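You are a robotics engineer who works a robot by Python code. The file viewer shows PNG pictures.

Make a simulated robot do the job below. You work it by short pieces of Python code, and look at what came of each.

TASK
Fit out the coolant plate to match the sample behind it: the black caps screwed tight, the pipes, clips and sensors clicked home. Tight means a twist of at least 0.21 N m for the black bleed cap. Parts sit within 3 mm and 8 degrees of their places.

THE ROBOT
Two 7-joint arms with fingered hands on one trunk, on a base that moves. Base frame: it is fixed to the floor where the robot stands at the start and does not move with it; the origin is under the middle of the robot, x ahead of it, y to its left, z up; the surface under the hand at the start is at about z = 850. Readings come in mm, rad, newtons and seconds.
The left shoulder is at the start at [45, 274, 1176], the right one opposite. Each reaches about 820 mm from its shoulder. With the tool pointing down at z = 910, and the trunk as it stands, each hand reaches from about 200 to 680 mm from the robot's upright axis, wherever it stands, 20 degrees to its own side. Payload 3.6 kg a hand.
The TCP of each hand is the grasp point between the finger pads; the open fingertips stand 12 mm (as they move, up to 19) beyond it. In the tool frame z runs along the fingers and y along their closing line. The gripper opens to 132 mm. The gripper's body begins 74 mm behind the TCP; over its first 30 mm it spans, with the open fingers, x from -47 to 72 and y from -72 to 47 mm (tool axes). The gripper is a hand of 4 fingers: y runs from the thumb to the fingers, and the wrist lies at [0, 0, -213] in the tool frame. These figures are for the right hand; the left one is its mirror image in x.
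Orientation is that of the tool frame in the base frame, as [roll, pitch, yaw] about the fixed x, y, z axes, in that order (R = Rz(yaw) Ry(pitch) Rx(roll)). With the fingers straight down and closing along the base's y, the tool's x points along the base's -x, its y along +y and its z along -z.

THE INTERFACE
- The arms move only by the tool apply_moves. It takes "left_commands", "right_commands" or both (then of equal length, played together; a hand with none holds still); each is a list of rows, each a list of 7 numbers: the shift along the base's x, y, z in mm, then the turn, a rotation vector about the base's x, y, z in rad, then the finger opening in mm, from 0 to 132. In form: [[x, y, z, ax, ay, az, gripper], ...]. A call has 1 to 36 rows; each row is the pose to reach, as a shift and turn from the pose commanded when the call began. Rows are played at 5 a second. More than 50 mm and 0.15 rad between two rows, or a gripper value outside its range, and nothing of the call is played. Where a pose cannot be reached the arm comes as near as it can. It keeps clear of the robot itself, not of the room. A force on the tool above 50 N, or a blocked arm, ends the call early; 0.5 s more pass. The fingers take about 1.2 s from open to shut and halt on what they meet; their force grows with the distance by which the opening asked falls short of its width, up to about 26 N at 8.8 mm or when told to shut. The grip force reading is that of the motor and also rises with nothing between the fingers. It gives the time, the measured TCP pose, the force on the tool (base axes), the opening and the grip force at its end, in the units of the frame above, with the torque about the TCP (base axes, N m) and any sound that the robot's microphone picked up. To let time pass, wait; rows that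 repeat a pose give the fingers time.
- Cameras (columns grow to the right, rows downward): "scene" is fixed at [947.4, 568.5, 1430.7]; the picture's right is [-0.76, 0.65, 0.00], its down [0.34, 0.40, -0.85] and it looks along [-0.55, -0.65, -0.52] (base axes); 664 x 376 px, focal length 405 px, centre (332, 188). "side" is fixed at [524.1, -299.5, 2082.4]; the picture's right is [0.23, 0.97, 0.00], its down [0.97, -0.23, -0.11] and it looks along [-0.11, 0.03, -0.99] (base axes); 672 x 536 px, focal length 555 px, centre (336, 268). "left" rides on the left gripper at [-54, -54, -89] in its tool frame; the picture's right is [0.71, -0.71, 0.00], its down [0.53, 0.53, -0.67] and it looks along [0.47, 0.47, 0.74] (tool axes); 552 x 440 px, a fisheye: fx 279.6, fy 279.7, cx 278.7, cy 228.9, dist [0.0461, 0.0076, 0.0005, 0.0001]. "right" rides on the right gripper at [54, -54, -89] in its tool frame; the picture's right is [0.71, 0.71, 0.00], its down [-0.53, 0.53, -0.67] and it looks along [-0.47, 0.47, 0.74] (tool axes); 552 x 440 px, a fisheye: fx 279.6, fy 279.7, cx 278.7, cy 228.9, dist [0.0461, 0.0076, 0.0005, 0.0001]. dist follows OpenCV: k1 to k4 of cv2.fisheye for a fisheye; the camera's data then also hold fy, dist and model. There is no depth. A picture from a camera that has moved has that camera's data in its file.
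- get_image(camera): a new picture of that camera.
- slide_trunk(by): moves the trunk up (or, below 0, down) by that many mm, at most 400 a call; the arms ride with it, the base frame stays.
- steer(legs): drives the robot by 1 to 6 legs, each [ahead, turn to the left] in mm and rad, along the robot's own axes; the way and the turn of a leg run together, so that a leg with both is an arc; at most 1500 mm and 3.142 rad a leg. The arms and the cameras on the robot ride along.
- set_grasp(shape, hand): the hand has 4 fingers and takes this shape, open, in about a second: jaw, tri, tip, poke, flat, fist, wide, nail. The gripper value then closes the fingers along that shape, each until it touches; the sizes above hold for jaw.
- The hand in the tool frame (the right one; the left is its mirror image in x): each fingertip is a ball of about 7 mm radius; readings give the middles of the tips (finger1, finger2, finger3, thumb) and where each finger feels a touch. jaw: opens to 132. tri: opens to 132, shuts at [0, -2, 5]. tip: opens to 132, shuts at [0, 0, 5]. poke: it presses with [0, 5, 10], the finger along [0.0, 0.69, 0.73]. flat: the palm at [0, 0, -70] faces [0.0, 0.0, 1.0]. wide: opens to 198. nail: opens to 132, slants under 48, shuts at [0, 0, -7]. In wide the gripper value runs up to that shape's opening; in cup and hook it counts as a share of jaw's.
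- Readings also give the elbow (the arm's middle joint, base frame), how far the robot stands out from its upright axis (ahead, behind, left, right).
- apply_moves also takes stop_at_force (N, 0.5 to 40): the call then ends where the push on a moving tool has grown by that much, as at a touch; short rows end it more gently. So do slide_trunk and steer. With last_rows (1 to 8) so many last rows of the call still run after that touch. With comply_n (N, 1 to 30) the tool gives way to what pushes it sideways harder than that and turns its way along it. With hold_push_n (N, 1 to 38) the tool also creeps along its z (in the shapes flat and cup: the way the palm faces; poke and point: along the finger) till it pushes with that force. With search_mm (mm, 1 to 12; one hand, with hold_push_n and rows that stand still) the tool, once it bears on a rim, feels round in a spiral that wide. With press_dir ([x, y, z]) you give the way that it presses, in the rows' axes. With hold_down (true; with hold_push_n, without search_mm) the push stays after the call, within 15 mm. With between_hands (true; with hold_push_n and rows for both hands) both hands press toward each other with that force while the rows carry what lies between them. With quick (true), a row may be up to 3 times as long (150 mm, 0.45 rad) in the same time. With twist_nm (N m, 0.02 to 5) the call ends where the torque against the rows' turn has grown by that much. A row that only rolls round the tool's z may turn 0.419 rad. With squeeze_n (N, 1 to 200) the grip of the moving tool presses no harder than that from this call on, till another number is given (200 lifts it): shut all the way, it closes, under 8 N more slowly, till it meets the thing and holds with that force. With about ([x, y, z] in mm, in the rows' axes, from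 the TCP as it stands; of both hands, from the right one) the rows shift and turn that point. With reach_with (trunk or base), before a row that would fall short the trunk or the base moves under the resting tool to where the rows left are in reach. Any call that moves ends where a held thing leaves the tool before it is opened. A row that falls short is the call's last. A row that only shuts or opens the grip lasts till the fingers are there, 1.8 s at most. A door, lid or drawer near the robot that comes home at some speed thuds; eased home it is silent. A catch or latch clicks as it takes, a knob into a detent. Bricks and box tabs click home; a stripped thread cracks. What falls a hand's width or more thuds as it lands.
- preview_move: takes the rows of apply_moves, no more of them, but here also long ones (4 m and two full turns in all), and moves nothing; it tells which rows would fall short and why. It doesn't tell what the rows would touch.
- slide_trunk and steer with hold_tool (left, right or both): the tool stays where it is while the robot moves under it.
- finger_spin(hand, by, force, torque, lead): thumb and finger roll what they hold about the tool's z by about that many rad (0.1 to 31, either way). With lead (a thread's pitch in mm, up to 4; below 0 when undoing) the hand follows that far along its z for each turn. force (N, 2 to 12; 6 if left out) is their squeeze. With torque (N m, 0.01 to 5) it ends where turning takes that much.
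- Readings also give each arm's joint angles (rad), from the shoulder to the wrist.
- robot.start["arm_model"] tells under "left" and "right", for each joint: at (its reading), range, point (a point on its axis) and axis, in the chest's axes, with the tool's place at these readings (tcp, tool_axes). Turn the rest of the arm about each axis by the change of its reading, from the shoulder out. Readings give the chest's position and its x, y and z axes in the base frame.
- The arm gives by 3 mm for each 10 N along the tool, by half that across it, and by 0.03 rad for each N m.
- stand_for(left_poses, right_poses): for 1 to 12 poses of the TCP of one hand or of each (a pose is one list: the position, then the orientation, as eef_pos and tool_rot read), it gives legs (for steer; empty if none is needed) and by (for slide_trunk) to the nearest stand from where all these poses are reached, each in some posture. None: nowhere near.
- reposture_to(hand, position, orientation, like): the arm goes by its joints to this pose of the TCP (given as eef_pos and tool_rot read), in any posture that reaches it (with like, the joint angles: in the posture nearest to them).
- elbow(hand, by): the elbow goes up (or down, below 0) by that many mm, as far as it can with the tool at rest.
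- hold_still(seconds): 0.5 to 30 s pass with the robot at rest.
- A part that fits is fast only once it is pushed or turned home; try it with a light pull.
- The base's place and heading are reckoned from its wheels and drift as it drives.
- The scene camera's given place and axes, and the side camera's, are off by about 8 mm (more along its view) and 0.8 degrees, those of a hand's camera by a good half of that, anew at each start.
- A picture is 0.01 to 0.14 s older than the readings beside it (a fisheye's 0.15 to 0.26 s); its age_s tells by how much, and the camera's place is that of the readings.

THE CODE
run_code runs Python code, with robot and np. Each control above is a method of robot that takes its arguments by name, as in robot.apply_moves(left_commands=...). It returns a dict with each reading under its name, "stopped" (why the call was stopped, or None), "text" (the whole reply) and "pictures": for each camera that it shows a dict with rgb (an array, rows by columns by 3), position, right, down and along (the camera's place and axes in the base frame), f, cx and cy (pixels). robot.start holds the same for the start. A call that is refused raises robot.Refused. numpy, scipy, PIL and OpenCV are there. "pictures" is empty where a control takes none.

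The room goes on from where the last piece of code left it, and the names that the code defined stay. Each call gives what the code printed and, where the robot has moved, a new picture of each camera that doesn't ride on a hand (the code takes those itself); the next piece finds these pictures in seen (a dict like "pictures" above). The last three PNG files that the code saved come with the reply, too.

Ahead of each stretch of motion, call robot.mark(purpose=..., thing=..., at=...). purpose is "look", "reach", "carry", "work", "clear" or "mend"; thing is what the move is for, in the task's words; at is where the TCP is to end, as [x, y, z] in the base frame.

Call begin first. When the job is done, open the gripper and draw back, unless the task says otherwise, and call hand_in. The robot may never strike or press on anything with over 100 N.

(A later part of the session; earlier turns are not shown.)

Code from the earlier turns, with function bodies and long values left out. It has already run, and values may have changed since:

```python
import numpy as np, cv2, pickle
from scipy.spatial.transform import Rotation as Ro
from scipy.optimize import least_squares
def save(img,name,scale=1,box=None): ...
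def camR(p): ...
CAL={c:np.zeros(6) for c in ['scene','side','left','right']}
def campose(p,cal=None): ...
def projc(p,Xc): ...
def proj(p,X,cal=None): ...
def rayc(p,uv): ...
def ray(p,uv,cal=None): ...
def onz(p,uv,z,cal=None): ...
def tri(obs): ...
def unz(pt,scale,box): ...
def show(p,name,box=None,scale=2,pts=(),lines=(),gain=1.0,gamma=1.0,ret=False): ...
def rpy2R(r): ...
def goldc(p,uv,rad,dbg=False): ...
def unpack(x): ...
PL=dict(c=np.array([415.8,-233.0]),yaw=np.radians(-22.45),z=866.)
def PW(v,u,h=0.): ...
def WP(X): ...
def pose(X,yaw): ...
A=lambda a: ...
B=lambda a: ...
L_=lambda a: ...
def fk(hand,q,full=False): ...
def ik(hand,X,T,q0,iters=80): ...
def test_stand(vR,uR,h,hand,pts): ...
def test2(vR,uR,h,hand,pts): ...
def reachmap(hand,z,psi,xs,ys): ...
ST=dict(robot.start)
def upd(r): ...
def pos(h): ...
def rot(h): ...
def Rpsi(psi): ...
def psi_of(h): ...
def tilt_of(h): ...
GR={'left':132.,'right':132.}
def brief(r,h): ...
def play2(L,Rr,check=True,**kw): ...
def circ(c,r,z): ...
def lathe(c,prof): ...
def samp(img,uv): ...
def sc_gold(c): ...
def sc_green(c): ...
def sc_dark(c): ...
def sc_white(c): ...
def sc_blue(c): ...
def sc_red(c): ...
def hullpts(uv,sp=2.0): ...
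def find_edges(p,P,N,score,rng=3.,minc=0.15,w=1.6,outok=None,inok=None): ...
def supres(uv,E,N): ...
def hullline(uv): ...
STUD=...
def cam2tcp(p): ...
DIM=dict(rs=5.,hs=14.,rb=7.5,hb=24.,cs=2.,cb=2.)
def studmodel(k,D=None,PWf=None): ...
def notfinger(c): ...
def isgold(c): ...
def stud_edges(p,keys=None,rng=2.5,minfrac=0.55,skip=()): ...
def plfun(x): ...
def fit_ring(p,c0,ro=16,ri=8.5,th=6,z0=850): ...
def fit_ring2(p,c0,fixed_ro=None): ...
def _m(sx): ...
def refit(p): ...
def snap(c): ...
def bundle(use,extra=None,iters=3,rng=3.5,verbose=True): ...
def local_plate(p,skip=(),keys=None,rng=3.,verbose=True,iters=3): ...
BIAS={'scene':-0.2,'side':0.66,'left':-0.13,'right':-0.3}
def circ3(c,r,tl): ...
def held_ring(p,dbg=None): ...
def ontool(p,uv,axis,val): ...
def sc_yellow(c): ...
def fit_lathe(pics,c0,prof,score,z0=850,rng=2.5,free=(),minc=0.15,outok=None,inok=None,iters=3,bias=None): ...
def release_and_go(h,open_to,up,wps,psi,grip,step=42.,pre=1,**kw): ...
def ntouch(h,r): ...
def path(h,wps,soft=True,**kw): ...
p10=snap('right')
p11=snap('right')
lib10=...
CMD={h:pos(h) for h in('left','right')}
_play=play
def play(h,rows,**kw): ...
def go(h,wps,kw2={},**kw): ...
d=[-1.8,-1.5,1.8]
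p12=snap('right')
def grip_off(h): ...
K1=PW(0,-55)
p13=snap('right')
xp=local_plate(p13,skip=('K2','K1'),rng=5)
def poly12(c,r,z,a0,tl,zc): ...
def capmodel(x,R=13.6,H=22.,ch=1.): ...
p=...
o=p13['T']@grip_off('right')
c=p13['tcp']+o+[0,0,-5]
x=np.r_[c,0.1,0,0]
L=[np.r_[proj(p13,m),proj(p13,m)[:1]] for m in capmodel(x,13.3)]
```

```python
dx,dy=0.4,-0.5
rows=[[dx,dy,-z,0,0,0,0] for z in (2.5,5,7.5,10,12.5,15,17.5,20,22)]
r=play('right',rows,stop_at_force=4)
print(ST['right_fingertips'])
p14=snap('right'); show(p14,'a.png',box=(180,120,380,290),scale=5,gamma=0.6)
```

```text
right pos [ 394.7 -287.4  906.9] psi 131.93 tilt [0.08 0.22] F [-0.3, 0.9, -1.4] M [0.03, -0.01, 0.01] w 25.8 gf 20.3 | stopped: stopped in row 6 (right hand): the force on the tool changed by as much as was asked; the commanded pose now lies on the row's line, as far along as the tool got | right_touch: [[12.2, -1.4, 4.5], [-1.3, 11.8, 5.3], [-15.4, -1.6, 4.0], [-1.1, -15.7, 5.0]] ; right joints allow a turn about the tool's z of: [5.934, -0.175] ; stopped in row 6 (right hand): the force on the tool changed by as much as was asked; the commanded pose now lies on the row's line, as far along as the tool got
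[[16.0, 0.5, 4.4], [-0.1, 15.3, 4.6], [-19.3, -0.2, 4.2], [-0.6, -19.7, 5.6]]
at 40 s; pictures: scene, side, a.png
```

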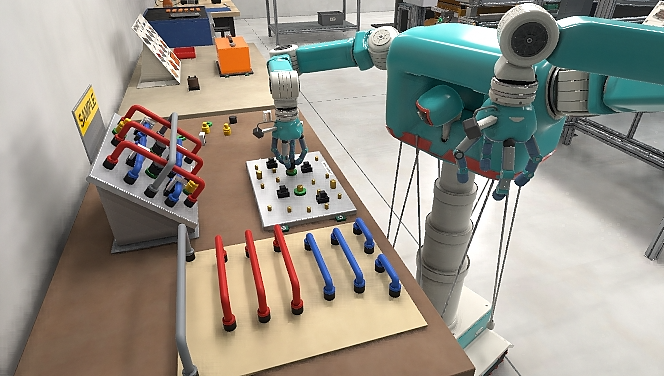

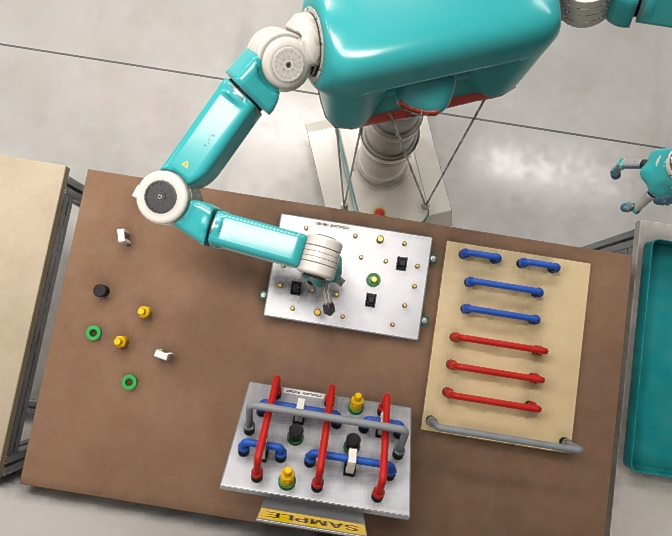

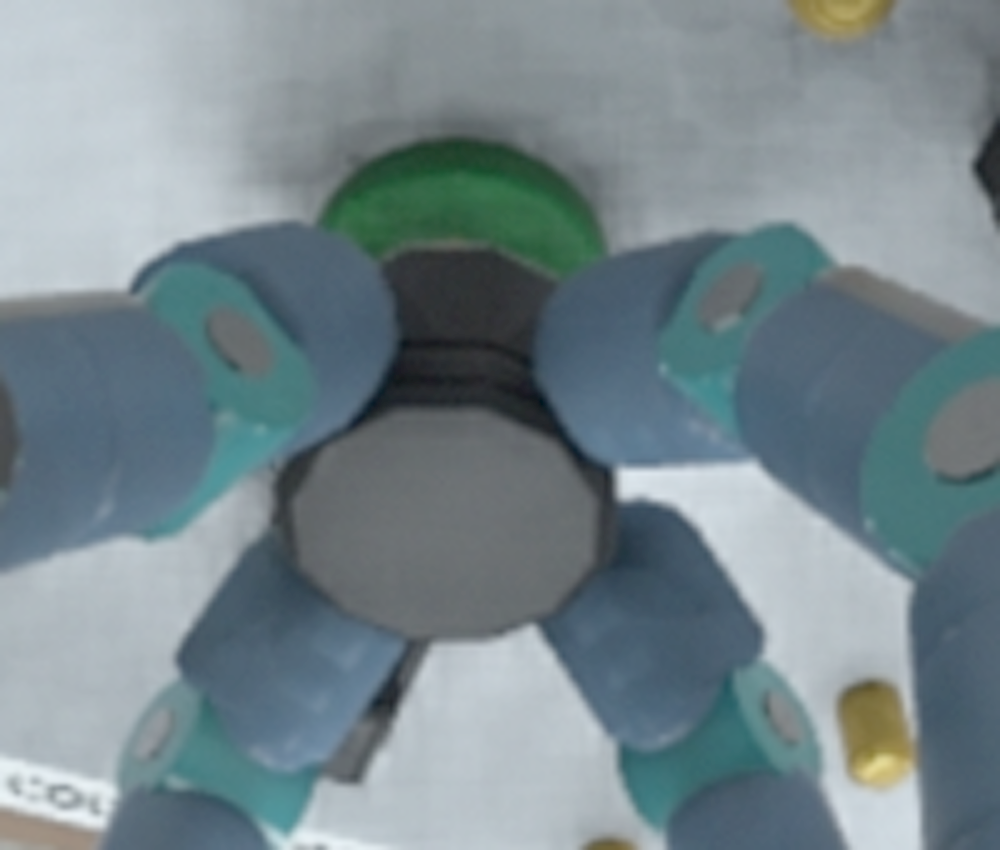

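```python
robot.mark(purpose='work',thing='first black cap',at=list(pos('right')-[0,0,8]))
def screw(total,step,push=5.,twist=0.24,h='right',ab=None):
    n=int(np.ceil(total/step-1e-6)); a=np.linspace(0,total,n+1)[1:]
    if ab is None: ab=rot(h)@grip_off(h)
    rows=[[0,0,0,0,0,-x,GR[h]] for x in a]
    z0=pos(h)[2]; ps0=psi_of(h)
    r=play(h,rows,check=False,hold_push_n=push,twist_nm=twist,about=[float(v) for v in ab])
    print('dz',round(pos(h)[2]-z0,2),'turn',round((ps0-psi_of(h))%360,1),ST[h+'_fingertips'])
    return r
r=screw(1.8,0.15)
p15=snap('right'); show(p15,'a.png',box=(180,120,380,290),scale=5,gamma=0.6)
```

```text
right pos [ 391.9 -282.9  901.8] psi 28.74 tilt [0.13 0.11] F [-2.8, 3.2, 3.8] M [0.01, 0.05, 0.06] w 26.2 gf 20.0 | stopped: None | right_touch: [[12.3, -1.7, 3.0], [-1.2, 12.6, 5.5], [-16.0, -0.9, 3.9], [-1.2, -15.4, 3.8]] ; right joints allow a turn about the tool's z of: [4.014, -1.92]
dz -5.1 turn 103.2 [[16.0, 0.5, 4.4], [-0.1, 15.3, 4.6], [-19.3, -0.2, 4.2], [0.6, -19.9, 3.3]]
at 43 s; pictures: scene, side, a.png
```

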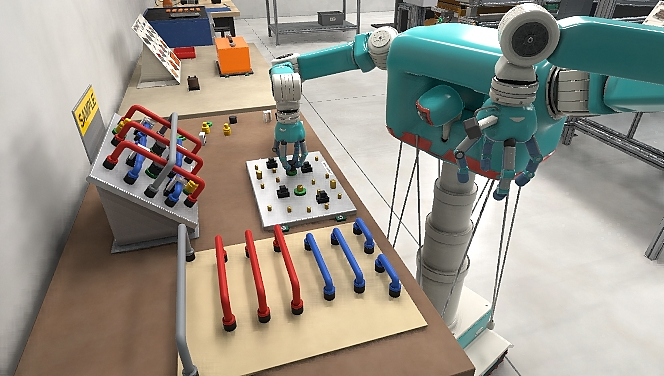

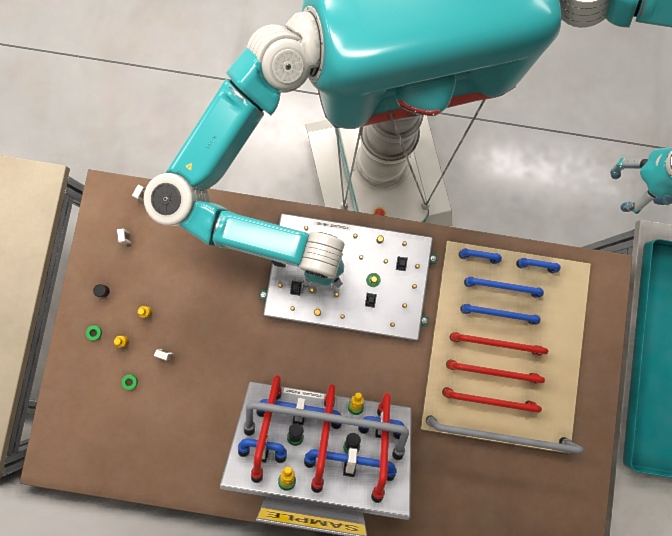

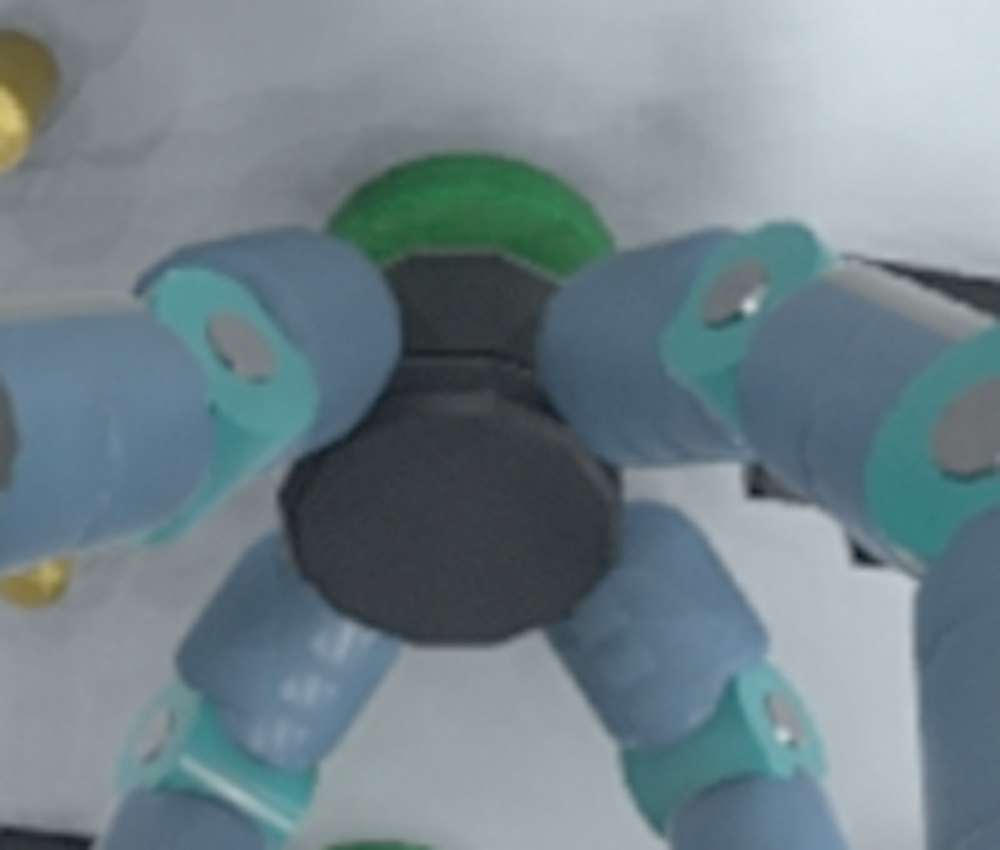

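```python
r=screw(3.9,0.12,push=5.,twist=0.10)
p16=snap('right'); show(p16,'a.png',box=(180,120,380,290),scale=5,gamma=0.6)
```

```text
right pos [ 395.5 -286.7  899.2] psi 165.22 tilt [ 0.02 -0.16] F [-1.1, 5.4, 3.4] M [0.04, 0.01, 0.04] w 27.6 gf 20.6 | stopped: None | right_touch: [[12.5, -0.9, 4.0], [-0.7, 12.3, 5.4], [-15.6, -1.0, 4.0], [-1.1, -16.5, 4.0]] ; right joints allow a turn about the tool's z of: [0.175, -5.76]
dz -2.6 turn 223.5 [[16.0, 0.5, 4.4], [-0.1, 15.3, 4.6], [-19.2, -0.1, 3.5], [-0.1, -20.1, 3.7]]
at 50 s; pictures: scene, side, a.png
```

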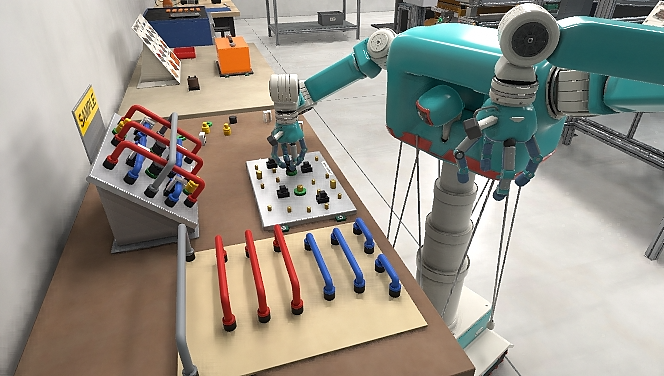

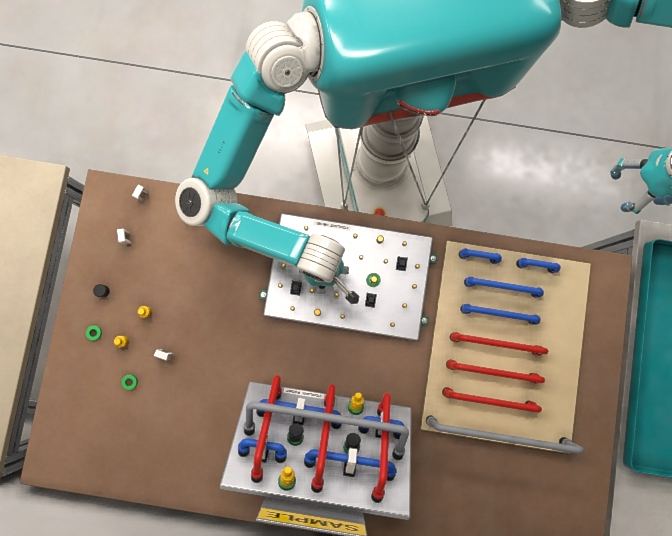

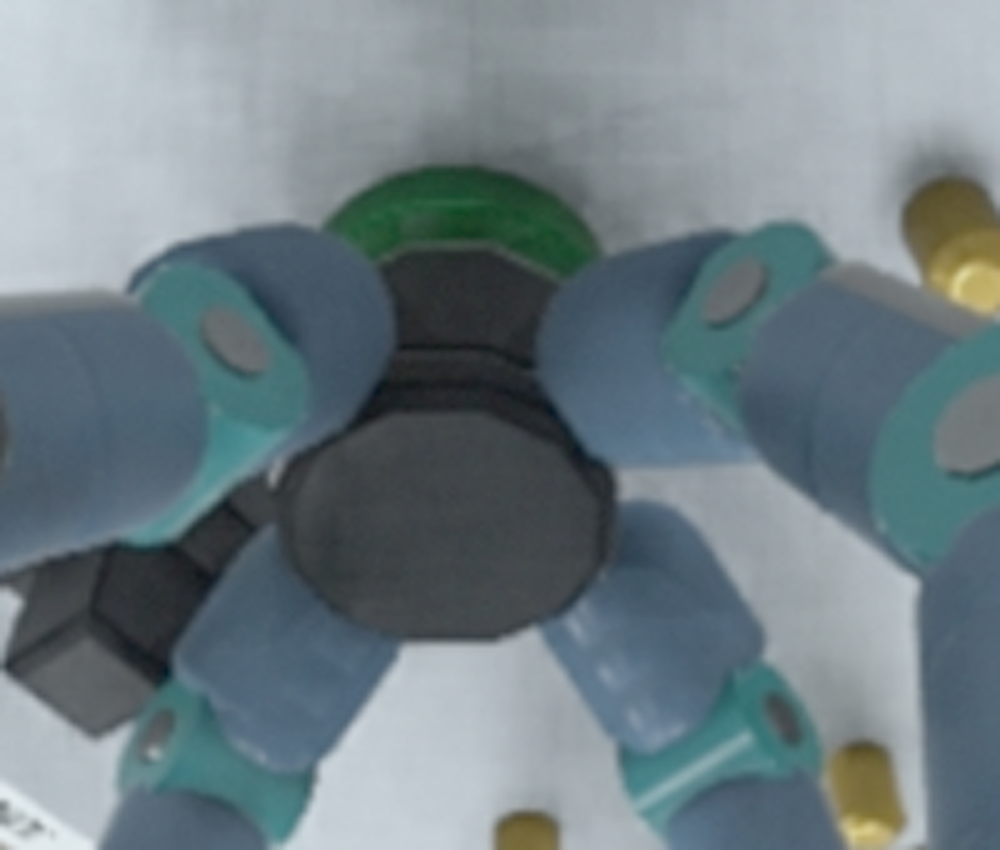

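```python
K1=PW(0,-55)
def rewind(target,ang,op=38,h='right',sq=20):
    d=np.array(target)-CMD[h]
    play(h,[[*d,0,0,0,op]],check=False)
    n=int(np.ceil(ang/0.41)); ax=-rot(h)[:,2]
    rows=[[0,0,0,*(ax*a),op] for a in np.linspace(0,ang,n+1)[1:]]
    play(h,rows)
print(CMD['right'],K1)
rewind([K1[0],K1[1],900.0],np.radians(330))
p17=snap('right'); show(p17,'a.png',box=(180,120,380,290),scale=5,gamma=0.6)
xp=local_plate(p17,skip=('K2','K1'),rng=5); print(plfun(xp)(*STUD['K1'])-pos('right'))
```

```text
[ 395.665 -287.51   898.18 ] [ 394.67597348 -284.46557917  866.06580825]
right pos [ 395.5 -286.3  898.8] psi 165.22 tilt [-0.01 -0.27] F [-0.3, -0.2, 0.7] M [0.04, 0.03, -0.01] w 32.3 gf 0.0 | stopped: None | right joints allow a turn about the tool's z of: [0.175, -5.934]
right pos [ 394.3 -285.4  899.8] psi 135.37 tilt [ 0.14 -0.19] F [-1.0, -0.5, 0.4] M [-0.03, -0.02, 0.02] w 36.6 gf 0.1 | stopped: None | right joints allow a turn about the tool's z of: [5.934, -0.175]
studs [] shift [0. 0. 0.] yaw 0.0 rms 0.0
[  0.37597348   0.93442083 -33.73419175]
at 54 s; pictures: scene, side, a.png
```

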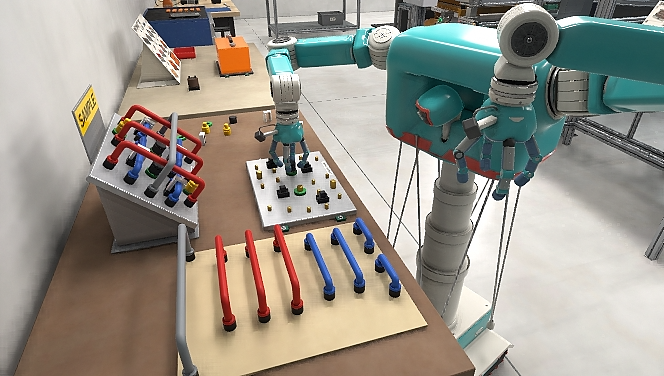

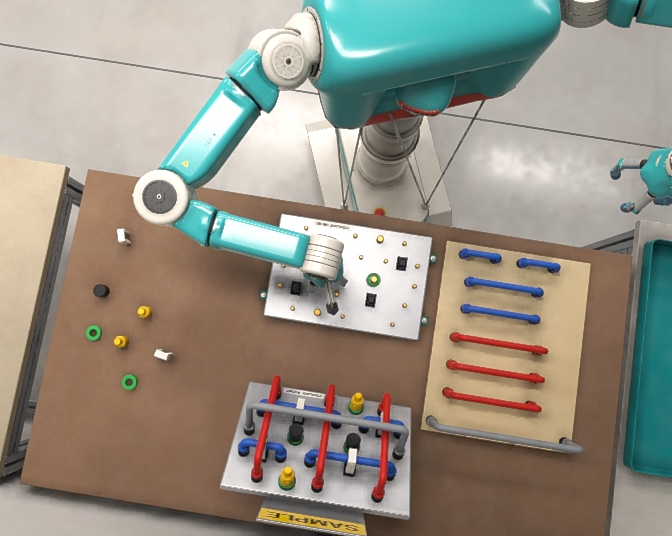

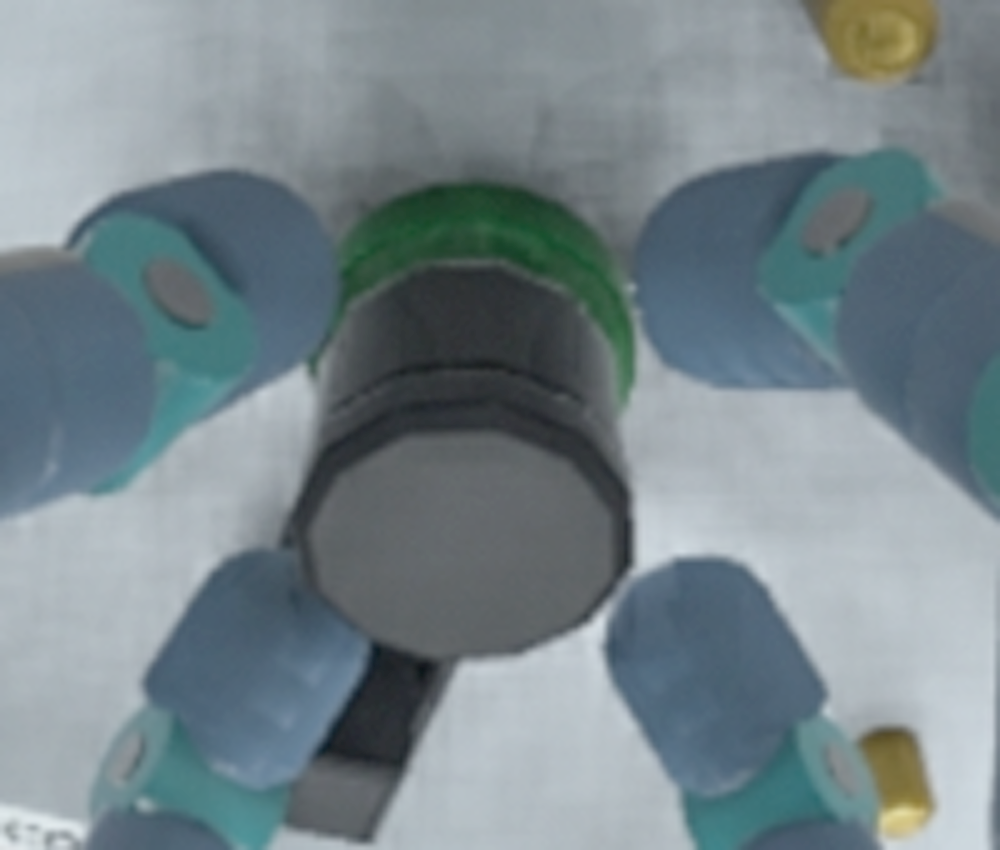

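```python
r=play('right',[[0.3,1.2,0,0,0,0,38],[0.3,1.2,0,0,0,0,0]],squeeze_n=20)
print(ST['right_fingertips'])
r=screw(3.0,0.15,push=5.,twist=0.12)
if not r['stopped']: r=screw(2.7,0.10,push=5.,twist=0.10)
p18=snap('right'); show(p18,'a.png',box=(180,120,380,290),scale=5,gamma=0.6)
```

```text
right pos [ 396.1 -284.2  896.9] psi 135.37 tilt [ 0.06 -0.1 ] F [2.3, 1.0, -0.8] M [0.01, 0.03, 0.02] w 23.5 gf 20.0 | stopped: None | right_touch: [[12.2, 1.0, 4.2], [-1.4, 16.0, 4.2], [-14.5, 1.1, 4.4], [-1.3, -11.8, 3.8]] ; right joints allow a turn about the tool's z of: [5.934, -0.175]
[[15.9, 0.0, 3.9], [0.0, 19.2, 5.2], [-18.7, -0.5, 5.1], [0.1, -15.6, 4.1]]
right pos [ 391.3 -284.4  895.2] psi -36.59 tilt [ 0.19 -0.03] F [0.9, -1.2, 4.7] M [0.02, -0.1, 0.02] w 23.7 gf 19.4 | stopped: None | right_touch: [[11.6, 1.0, 4.5], [-0.8, 16.2, 4.0], [-15.0, 1.0, 5.4], [-1.2, -12.5, 2.7]] ; right joints allow a turn about the tool's z of: [2.967, -3.142]
dz -1.7 turn 172.0 [[14.7, 0.0, 4.3], [0.2, 18.7, 4.0], [-18.3, -0.2, 5.1], [0.3, -14.8, 4.0]]
right pos [ 396.7 -280.6  894.3] psi 168.48 tilt [-0.08  0.17] F [0.9, 0.9, 4.6] M [0.01, 0.03, 0.04] w 22.8 gf 19.6 | stopped: None | right_touch: [[12.1, 1.4, 3.9], [-0.8, 15.7, 4.6], [-15.1, 1.0, 5.0], [-1.1, -11.3, 3.6]] ; right joints allow a turn about the tool's z of: [0.175, -5.76]
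dz -0.9 turn 154.9 [[14.7, 0.0, 4.3], [0.2, 18.7, 4.0], [-18.3, -0.2, 5.1], [0.3, -14.8, 4.0]]
at 66 s; pictures: scene, side, a.png
```

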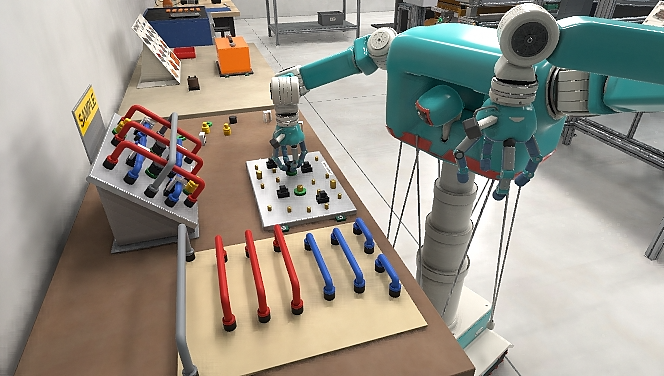

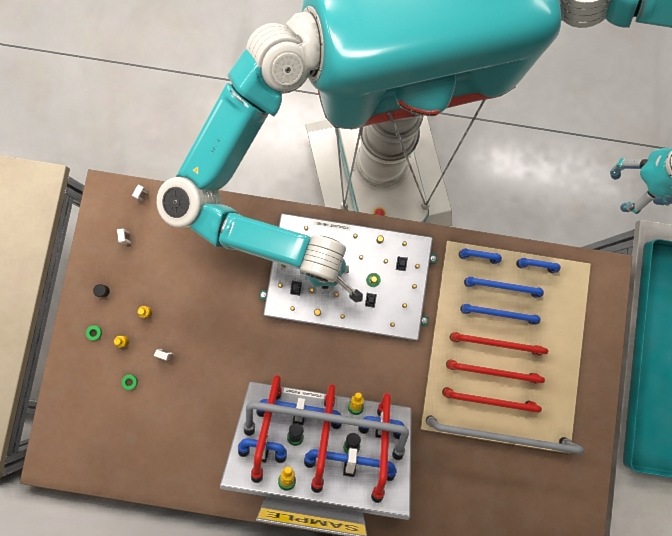

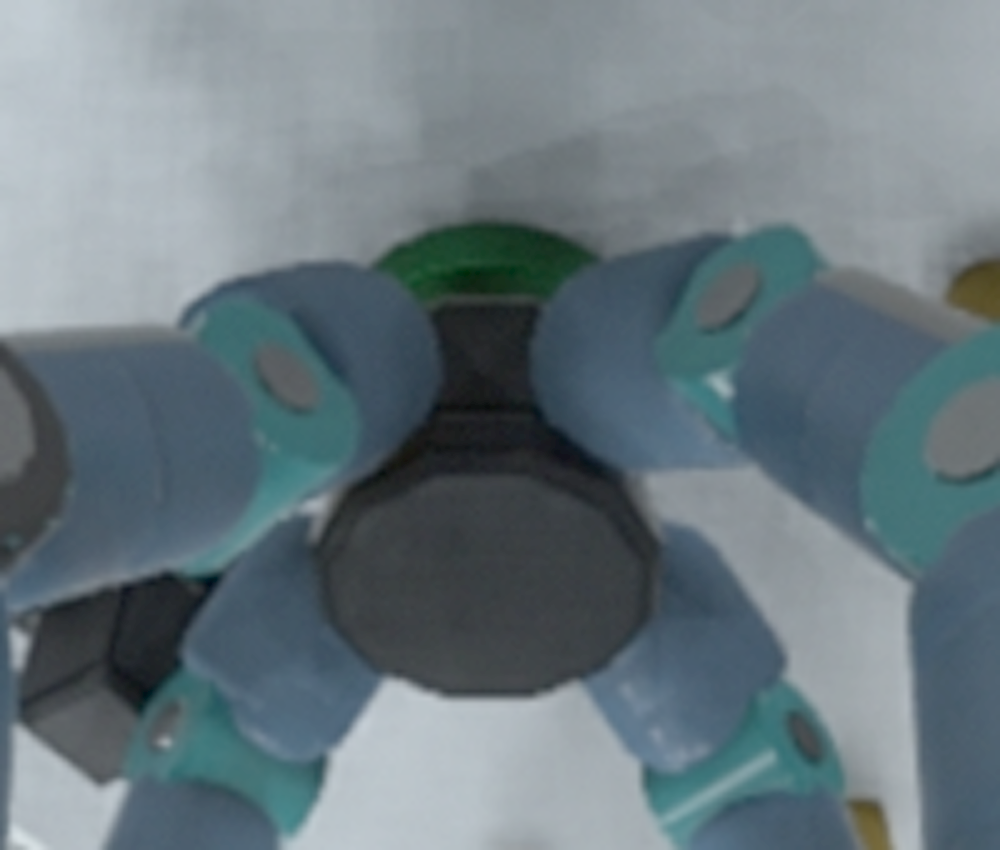

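```python
def caph(p,uv,key,scale=5,box=(180,120),r=0.):
    xp=local_plate(p,skip=('K2','K1'),rng=5); c=plfun(xp)(*STUD[key]); o,d=ray(p,unz(uv,scale,box))
    dh=d[:2]/np.linalg.norm(d[:2]); t=((c[:2]-o[:2])@dh-r)/np.linalg.norm(d[:2])
    return (o+t*d-c)
for nm,p,top,bot,rg in (('p14',p14,(445,522),(445,247),(460,140)),('p15',p15,(452,528),(455,252),(470,155)),('p16',p16,(445,526),(445,247),(462,168)),('p18',p18,(488,586),(488,300),(488,225))):
    print(nm,'top',caph(p,top,'K1').round(1),'bottom edge',caph(p,bot,'K1',r=13.5).round(1),'ring bottom',caph(p,rg,'K1',r=16).round(1))
```

```text
studs ['S1', 'bl1a', 'bl2a', 'bs1a', 'bs2a', 'bs2b', 'r1f', 'r1n', 'r3n'] shift [0.32 0.99 0.73] yaw 0.01 rms 0.27
studs ['S1', 'bl1a', 'bl2a', 'bs1a', 'bs2a', 'bs2b', 'r1f', 'r1n', 'r3n'] shift [0.32 0.99 0.73] yaw 0.01 rms 0.27
studs ['S1', 'bl1a', 'bl2a', 'bs1a', 'bs2a', 'bs2b', 'r1f', 'r1n', 'r3n'] shift [0.32 0.99 0.73] yaw 0.01 rms 0.27
p14 top [-0.  -0.3 39.6] bottom edge [13.6 -0.5 18.6] ring bottom [15.9 -1.5  2. ]
studs ['S2', 'bl1a', 'bs1a', 'bs2b', 'gb', 'r1f', 'r1n'] shift [0.77 0.06 1.33] yaw -0.94 rms 0.31
studs ['S2', 'bl1a', 'bs1a', 'bs2b', 'gb', 'r1f', 'r1n'] shift [0.77 0.06 1.33] yaw -0.94 rms 0.31
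studs ['S2', 'bl1a', 'bs1a', 'bs2b', 'gb', 'r1f', 'r1n'] shift [0.77 0.06 1.33] yaw -0.94 rms 0.31
p15 top [ 0. -0. 35.] bottom edge [ -3.6 -13.1  14.2] ring bottom [ -5.2 -15.1   0.3]
studs ['S2', 'bl1a', 'bl1b', 'bl2a', 'bs1a', 'bs2b', 'ga', 'r1f', 'r2n'] shift [ 0.4   0.65 -0.14] yaw -0.79 rms 0.51
studs ['S2', 'bl1a', 'bl1b', 'bl2a', 'bs1a', 'bs2b', 'ga', 'r1f', 'r2n'] shift [ 0.4   0.65 -0.14] yaw -0.79 rms 0.51
studs ['S2', 'bl1a', 'bl1b', 'bl2a', 'bs1a', 'bs2b', 'ga', 'r1f', 'r2n'] shift [ 0.4   0.65 -0.14] yaw -0.79 rms 0.51
p16 top [-0.1  0.2 33.9] bottom edge [11.4  7.4 12.7] ring bottom [14.1  7.5  2.3]
studs ['S2', 'bl1a', 'bl1b', 'bl2a', 'bs1a', 'r1f', 'r2n'] shift [0.51 2.45 0.65] yaw -0.58 rms 0.24
studs ['S2', 'bl1a', 'bl1b', 'bl2a', 'bs1a', 'r1f', 'r2n'] shift [0.51 2.45 0.65] yaw -0.58 rms 0.24
studs ['S2', 'bl1a', 'bl1b', 'bl2a', 'bs1a', 'r1f', 'r2n'] shift [0.51 2.45 0.65] yaw -0.58 rms 0.24
p18 top [ 0.1 -0.1 32.1] bottom edge [11.2  7.6 10.8] ring bottom [13.2  9.1  2.1]
at 66 s; pictures: none, as the robot has not moved
```

```python
def rewind(target,ang,op=38,h='right'):
    d=np.array(target)-CMD[h]
    play(h,[[*d,0,0,0,op]],check=False)
    n=int(np.ceil(ang/0.41)); ax=-rot(h)[:,2]
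    A=list(np.linspace(0,ang-0.06,n+1)[1:])+[ang]
    play(h,[[0,0,0,*(ax*a),op] for a in A])
print(CMD['right'])
rewind([K1[0]+0.3,K1[1]+0.8,897.5],np.radians(325))
d=np.r_[K1[:2]+[0.3,0.8],897.5]-(0.5*pos('right')+0.5*CMD['right']); print(d)
r=play('right',[[*d,0,0,0,0]],squeeze_n=20)
print(ST['right_fingertips'])
r=screw(3.0,0.10,push=5.,twist=0.10)
p19=snap('right'); show(p19,'a.png',box=(180,120,380,290),scale=5,gamma=0.6)
```

```text
[ 396.565 -280.735  892.92 ]
right pos [ 394.4 -284.9  896.2] psi 168.25 tilt [0.04 0.2 ] F [2.8, 1.2, -0.2] M [0.01, -0.03, 0.0] w 27.9 gf 0.1 | stopped: None | right_touch: [[13.1, -0.9, 4.4], -, -, [-0.8, -14.6, 4.9]] ; right joints allow a turn about the tool's z of: [0.175, -5.76]
right pos [ 395.6 -285.7  895.5] psi 133.71 tilt [-0.07 -0.06] F [-0.4, 0.1, -0.4] M [0.0, 0.01, 0.01] w 39.4 gf 0.0 | stopped: None | right joints allow a turn about the tool's z of: [5.934, -0.175]
[-0.30104002  1.47088773  1.4302    ]
right pos [ 394.9 -284.2  897.1] psi 133.53 tilt [0.02 0.02] F [-0.1, 1.2, 0.8] M [0.01, -0.01, -0.01] w 24.5 gf 3.3 | stopped: None | right_touch: [[13.8, -0.9, 4.8], [0.9, 15.1, 5.4], [-14.4, 0.4, 5.3], [-1.4, -13.9, 5.0]] ; right joints allow a turn about the tool's z of: [5.934, -0.175]
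[[20.0, 0.3, 4.8], [0.3, 19.7, 5.2], [-19.9, 0.3, 5.7], [0.0, -19.0, 6.1]]
right pos [ 394.4 -284.3  893.1] psi -38.02 tilt [0.14 0.08] F [1.3, -1.9, 5.8] M [-0.07, -0.05, 0.03] w 25.9 gf 19.9 | stopped: None | right_touch: [[14.1, 0.3, 2.8], [0.7, 13.7, 3.0], [-12.8, -1.3, 4.7], [0.2, -13.1, 2.9]] ; right joints allow a turn about the tool's z of: [2.967, -3.142]
dz -4.0 turn 171.6 [[16.5, 0.2, 4.2], [0.7, 17.6, 3.9], [-16.4, 0.7, 4.1], [-0.5, -17.6, 3.2]]
at 78 s; pictures: scene, side, a.png
```

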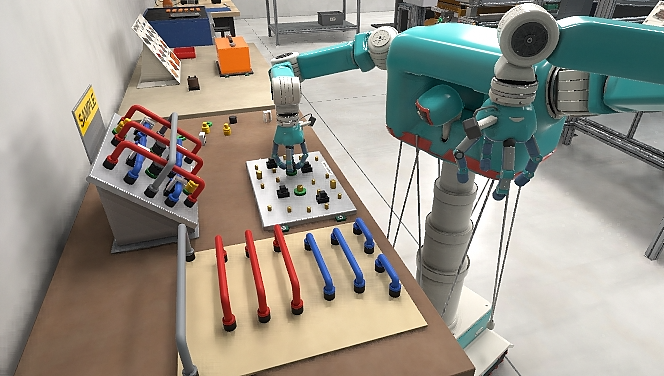

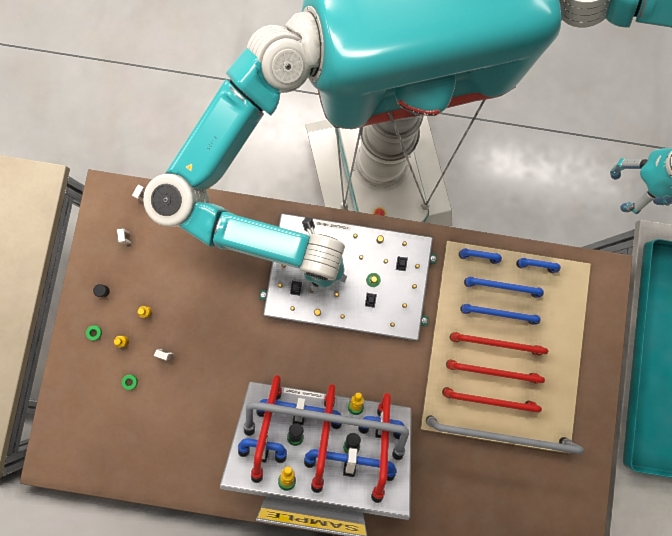

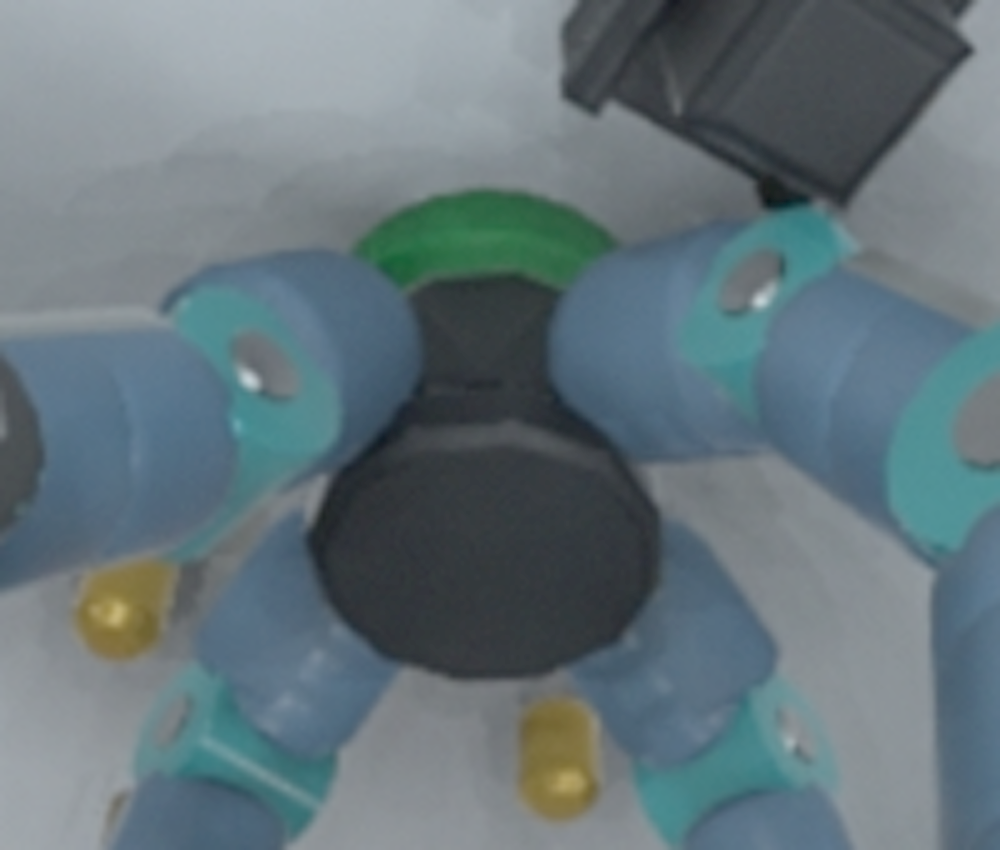

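```python
def local6(p,skip=(),rng=4.):
    """full camera pose against the plate model (as extra mount correction)"""
    xp=local_plate(p,skip=skip,rng=rng,verbose=False); keep=dict(PL); PL.update(c=xp[:2].copy(),yaw=xp[2],z=xp[3])
    ed=stud_edges(p,rng=2.5,skip=skip); Ms={k:studmodel(k) for k,_,_ in ed}; PL.update(keep)
    f=lambda d:np.concatenate([(supres(proj(p,Ms[k],CAL[p['cam']]+d),E,N)-BIAS[p['cam']])/0.6 for k,E,N in ed]+[d/[3,3,3,.004,.004,.004]])
    d=least_squares(f,np.zeros(6),loss='soft_l1',x_scale=[1,1,1,.005,.005,.005]).x
    return xp,CAL[p['cam']]+d,len(ed)
def caph2(p,pts_,key,scale=5,box=(180,120)):
    xp,cal,n=local6(p,skip=('K1','K2')); c=plfun(xp)(*STUD[key]); out=[]
    for uv,r in pts_:
        o,d=ray(p,unz(uv,scale,box),cal); dh=d[:2]/np.linalg.norm(d[:2]); t=((c[:2]-o[:2])@dh-r)/np.linalg.norm(d[:2]); out.append((o+t*d-c)[2])
    return n,np.round(out,1)
print('top centre, cap bottom edge, ring bottom edge, far top edge')
for nm,p,top,bot,rg,far in (('p14',p14,(445,522),(445,247),(460,140),(445,638)),('p15',p15,(452,528),(455,252),(470,155),(452,645)),('p16',p16,(445,526),(445,247),(462,168),(445,640)),('p18',p18,(488,586),(488,300),(488,225),(488,698)),('p19',p19,(487,562),(488,275),(488,190),(487,679))):
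    print(nm,caph2(p,[(top,0),(bot,13.5),(rg,16),(far,-12.3)],'K1'))
sc=snap('scene'); save(sc['rgb'],'a.png',14,(262,140,332,200)); show(p19,'b.png',scale=2,gamma=0.7)
```

```text
top centre, cap bottom edge, ring bottom edge, far top edge
p14 (9, array([39.5, 18.5,  2. , 40.9]))
p15 (7, array([34.9, 14.2,  0.2, 36.3]))
p16 (9, array([33.9, 12.7,  2.2, 34.8]))
p18 (7, array([32.1, 10.8,  2. , 33.2]))
p19 (9, array([31. , 10.2, -0.4, 32.4]))
at 78 s; pictures: a.png, b.png
```

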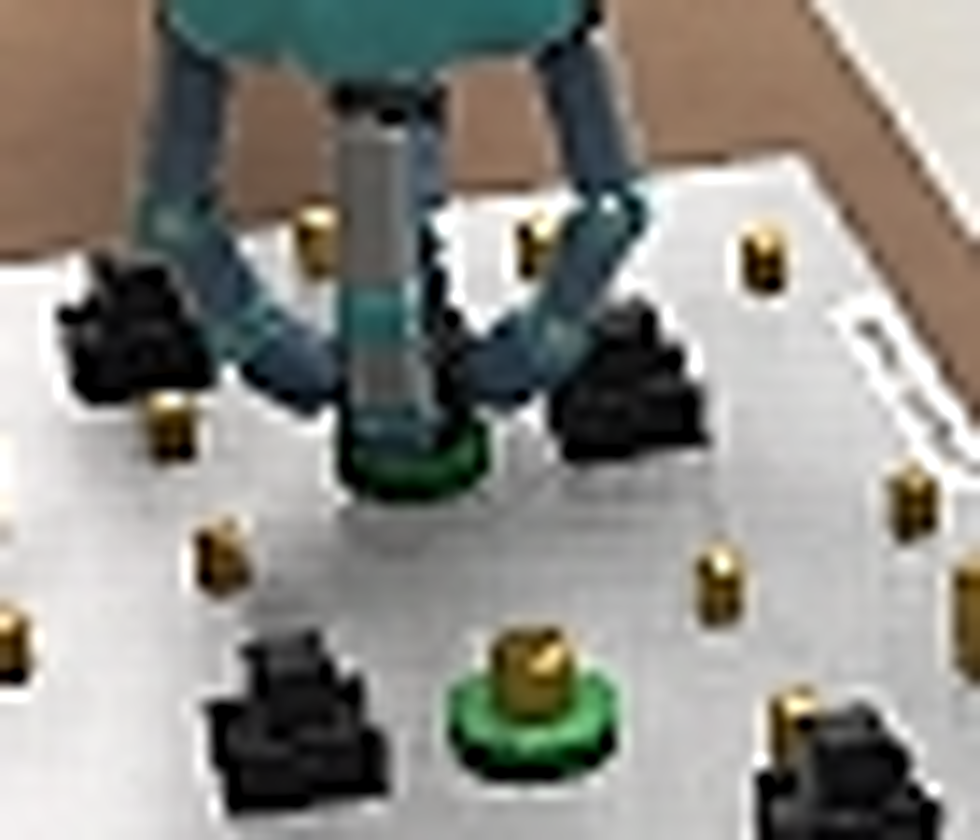

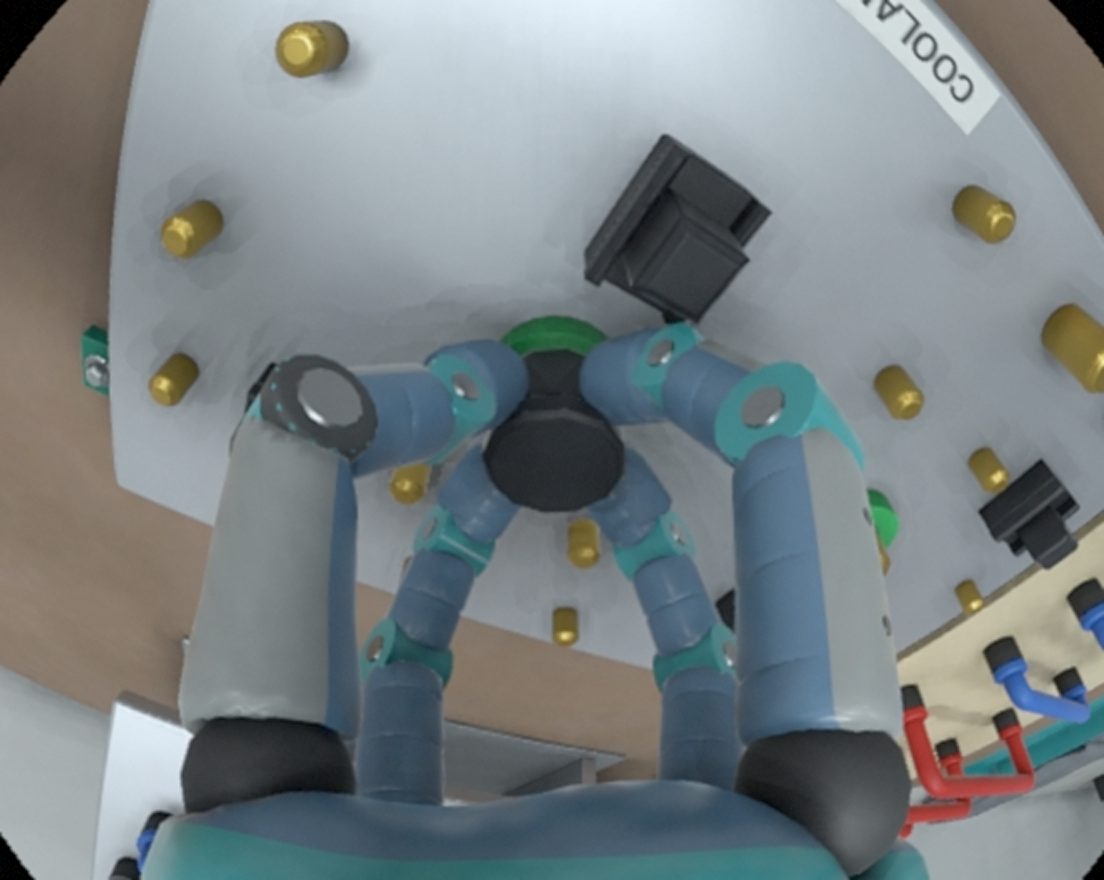

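```python
r=screw(2.8,0.10,push=4.,twist=0.10)
p20=snap('right'); show(p20,'a.png',box=(180,120,380,290),scale=5,gamma=0.6)
```

```text
right pos [ 394.4 -283.8  890.9] psi 161.32 tilt [0.08 0.25] F [0.9, 1.5, 2.6] M [0.07, 0.01, 0.01] w 26.2 gf 19.8 | stopped: None | right_touch: [[14.1, 0.1, 2.6], [0.2, 13.9, 1.6], [-13.1, -1.1, 3.9], [0.3, -14.1, 2.9]] ; right joints allow a turn about the tool's z of: [0.175, -5.934]
dz -2.2 turn 160.7 [[16.5, 0.2, 4.2], [-0.2, 17.9, 3.1], [-15.2, 0.0, 3.4], [-0.5, -17.6, 3.2]]
at 84 s; pictures: scene, side, a.png
```

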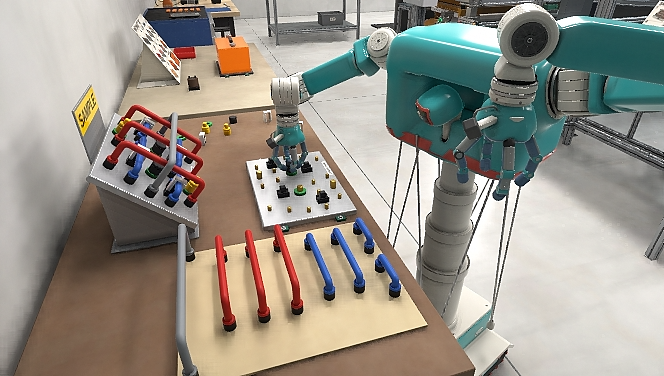

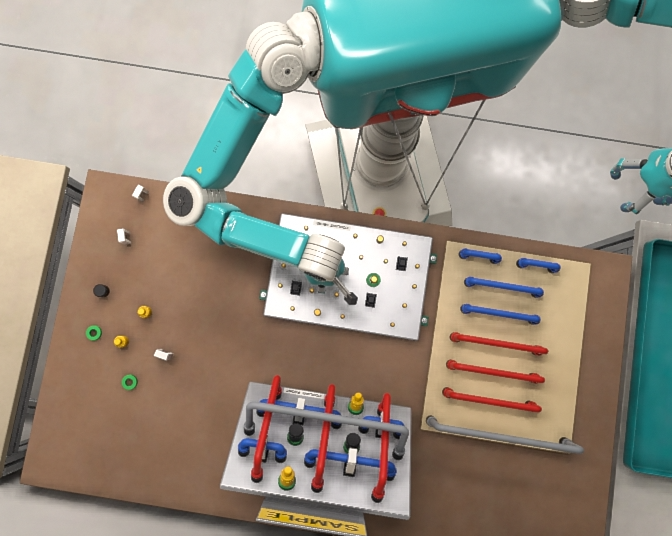

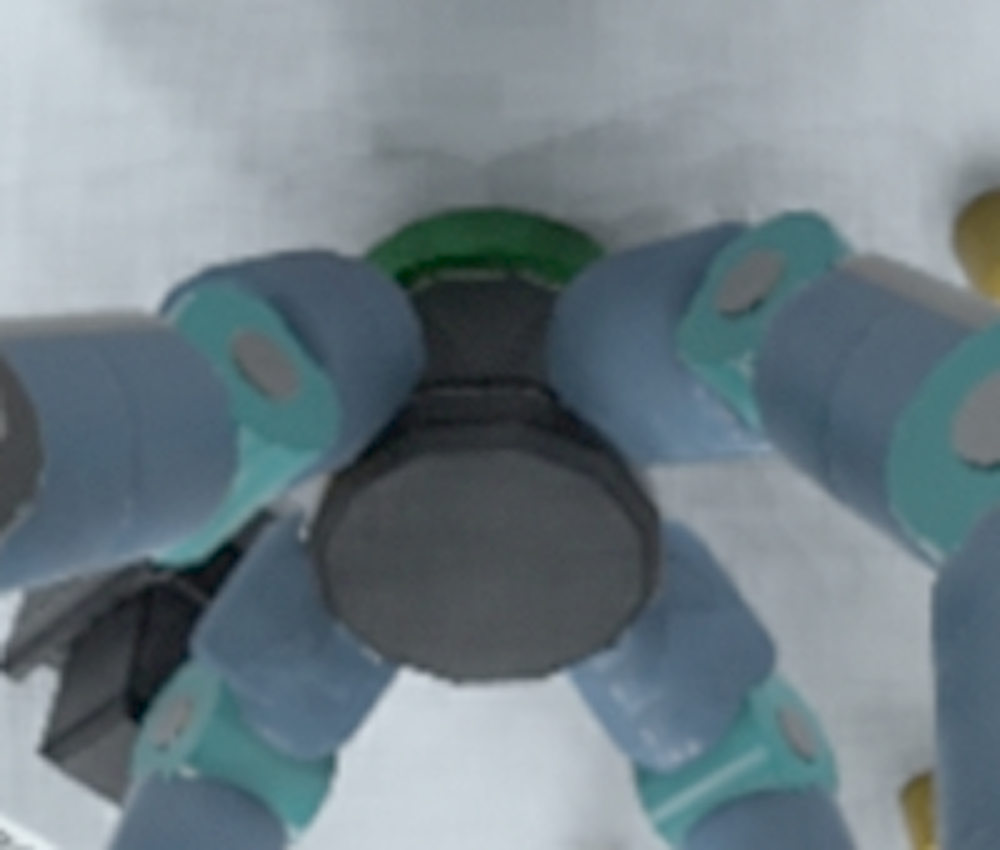

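```python
def regrip(target,ang,op=38,h='right',sq=20):
    d=np.array(target)-CMD[h]
    n=int(np.ceil(ang/0.41)); ax=-rot(h)[:,2]
    rows=[[0,0,0,0,0,0,op],[*d,0,0,0,op]]+[[*d,*(ax*a),op] for a in np.linspace(0,ang,n+1)[1:]]+[[*d,*(ax*ang),0]]
    r=play(h,rows,squeeze_n=sq); print(ST[h+'_fingertips']); return r
print(CMD['right'])
r=regrip([K1[0]+0.2,K1[1]+0.5,896.5],np.radians(270))
r=screw(2.5,0.07,push=3.,twist=0.10)
p21=snap('right'); show(p21,'a.png',box=(180,120,380,290),scale=5,gamma=0.6)
```

```text
[ 394.265 -284.025  890.12 ]
right pos [ 394.1 -283.6  892.5] psi 71.37 tilt [-0.23  0.14] F [2.8, -1.0, 0.3] M [-0.07, -0.09, 0.04] w 23.6 gf 20.3 | stopped: None | right_touch: [[12.9, 0.0, 3.5], [0.0, 13.9, 2.3], [-14.9, 1.3, 2.3], [0.3, -13.5, 3.8]] ; right joints allow a turn about the tool's z of: [4.887, -1.222]
[[16.5, 0.2, 4.2], [0.7, 17.2, 4.5], [-19.1, -0.1, 3.4], [0.0, -16.6, 5.4]]
right pos [ 393.  -283.4  890.8] psi -56.70 tilt [ 0.11 -0.34] F [1.5, -2.2, 2.5] M [-0.05, 0.1, 0.0] w 24.0 gf 19.7 | stopped: stopped in row 33 (right hand): the torque grew by the amount asked; the commanded pose is now the measured one | right_touch: [[12.7, -0.3, 2.9], [-0.6, 13.8, 3.1], [-14.6, -0.2, 3.7], [0.8, -13.0, 4.2]] ; right joints allow a turn about the tool's z of: [2.618, -3.491] ; stopped in row 33 (right hand): the torque grew by the amount asked; the commanded pose is now the measured one
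dz -1.7 turn 128.1 [[16.4, -0.1, 4.4], [-0.3, 17.1, 4.5], [-19.0, 0.4, 3.4], [-0.1, -15.9, 3.7]]
at 96 s; pictures: scene, side, a.png
```

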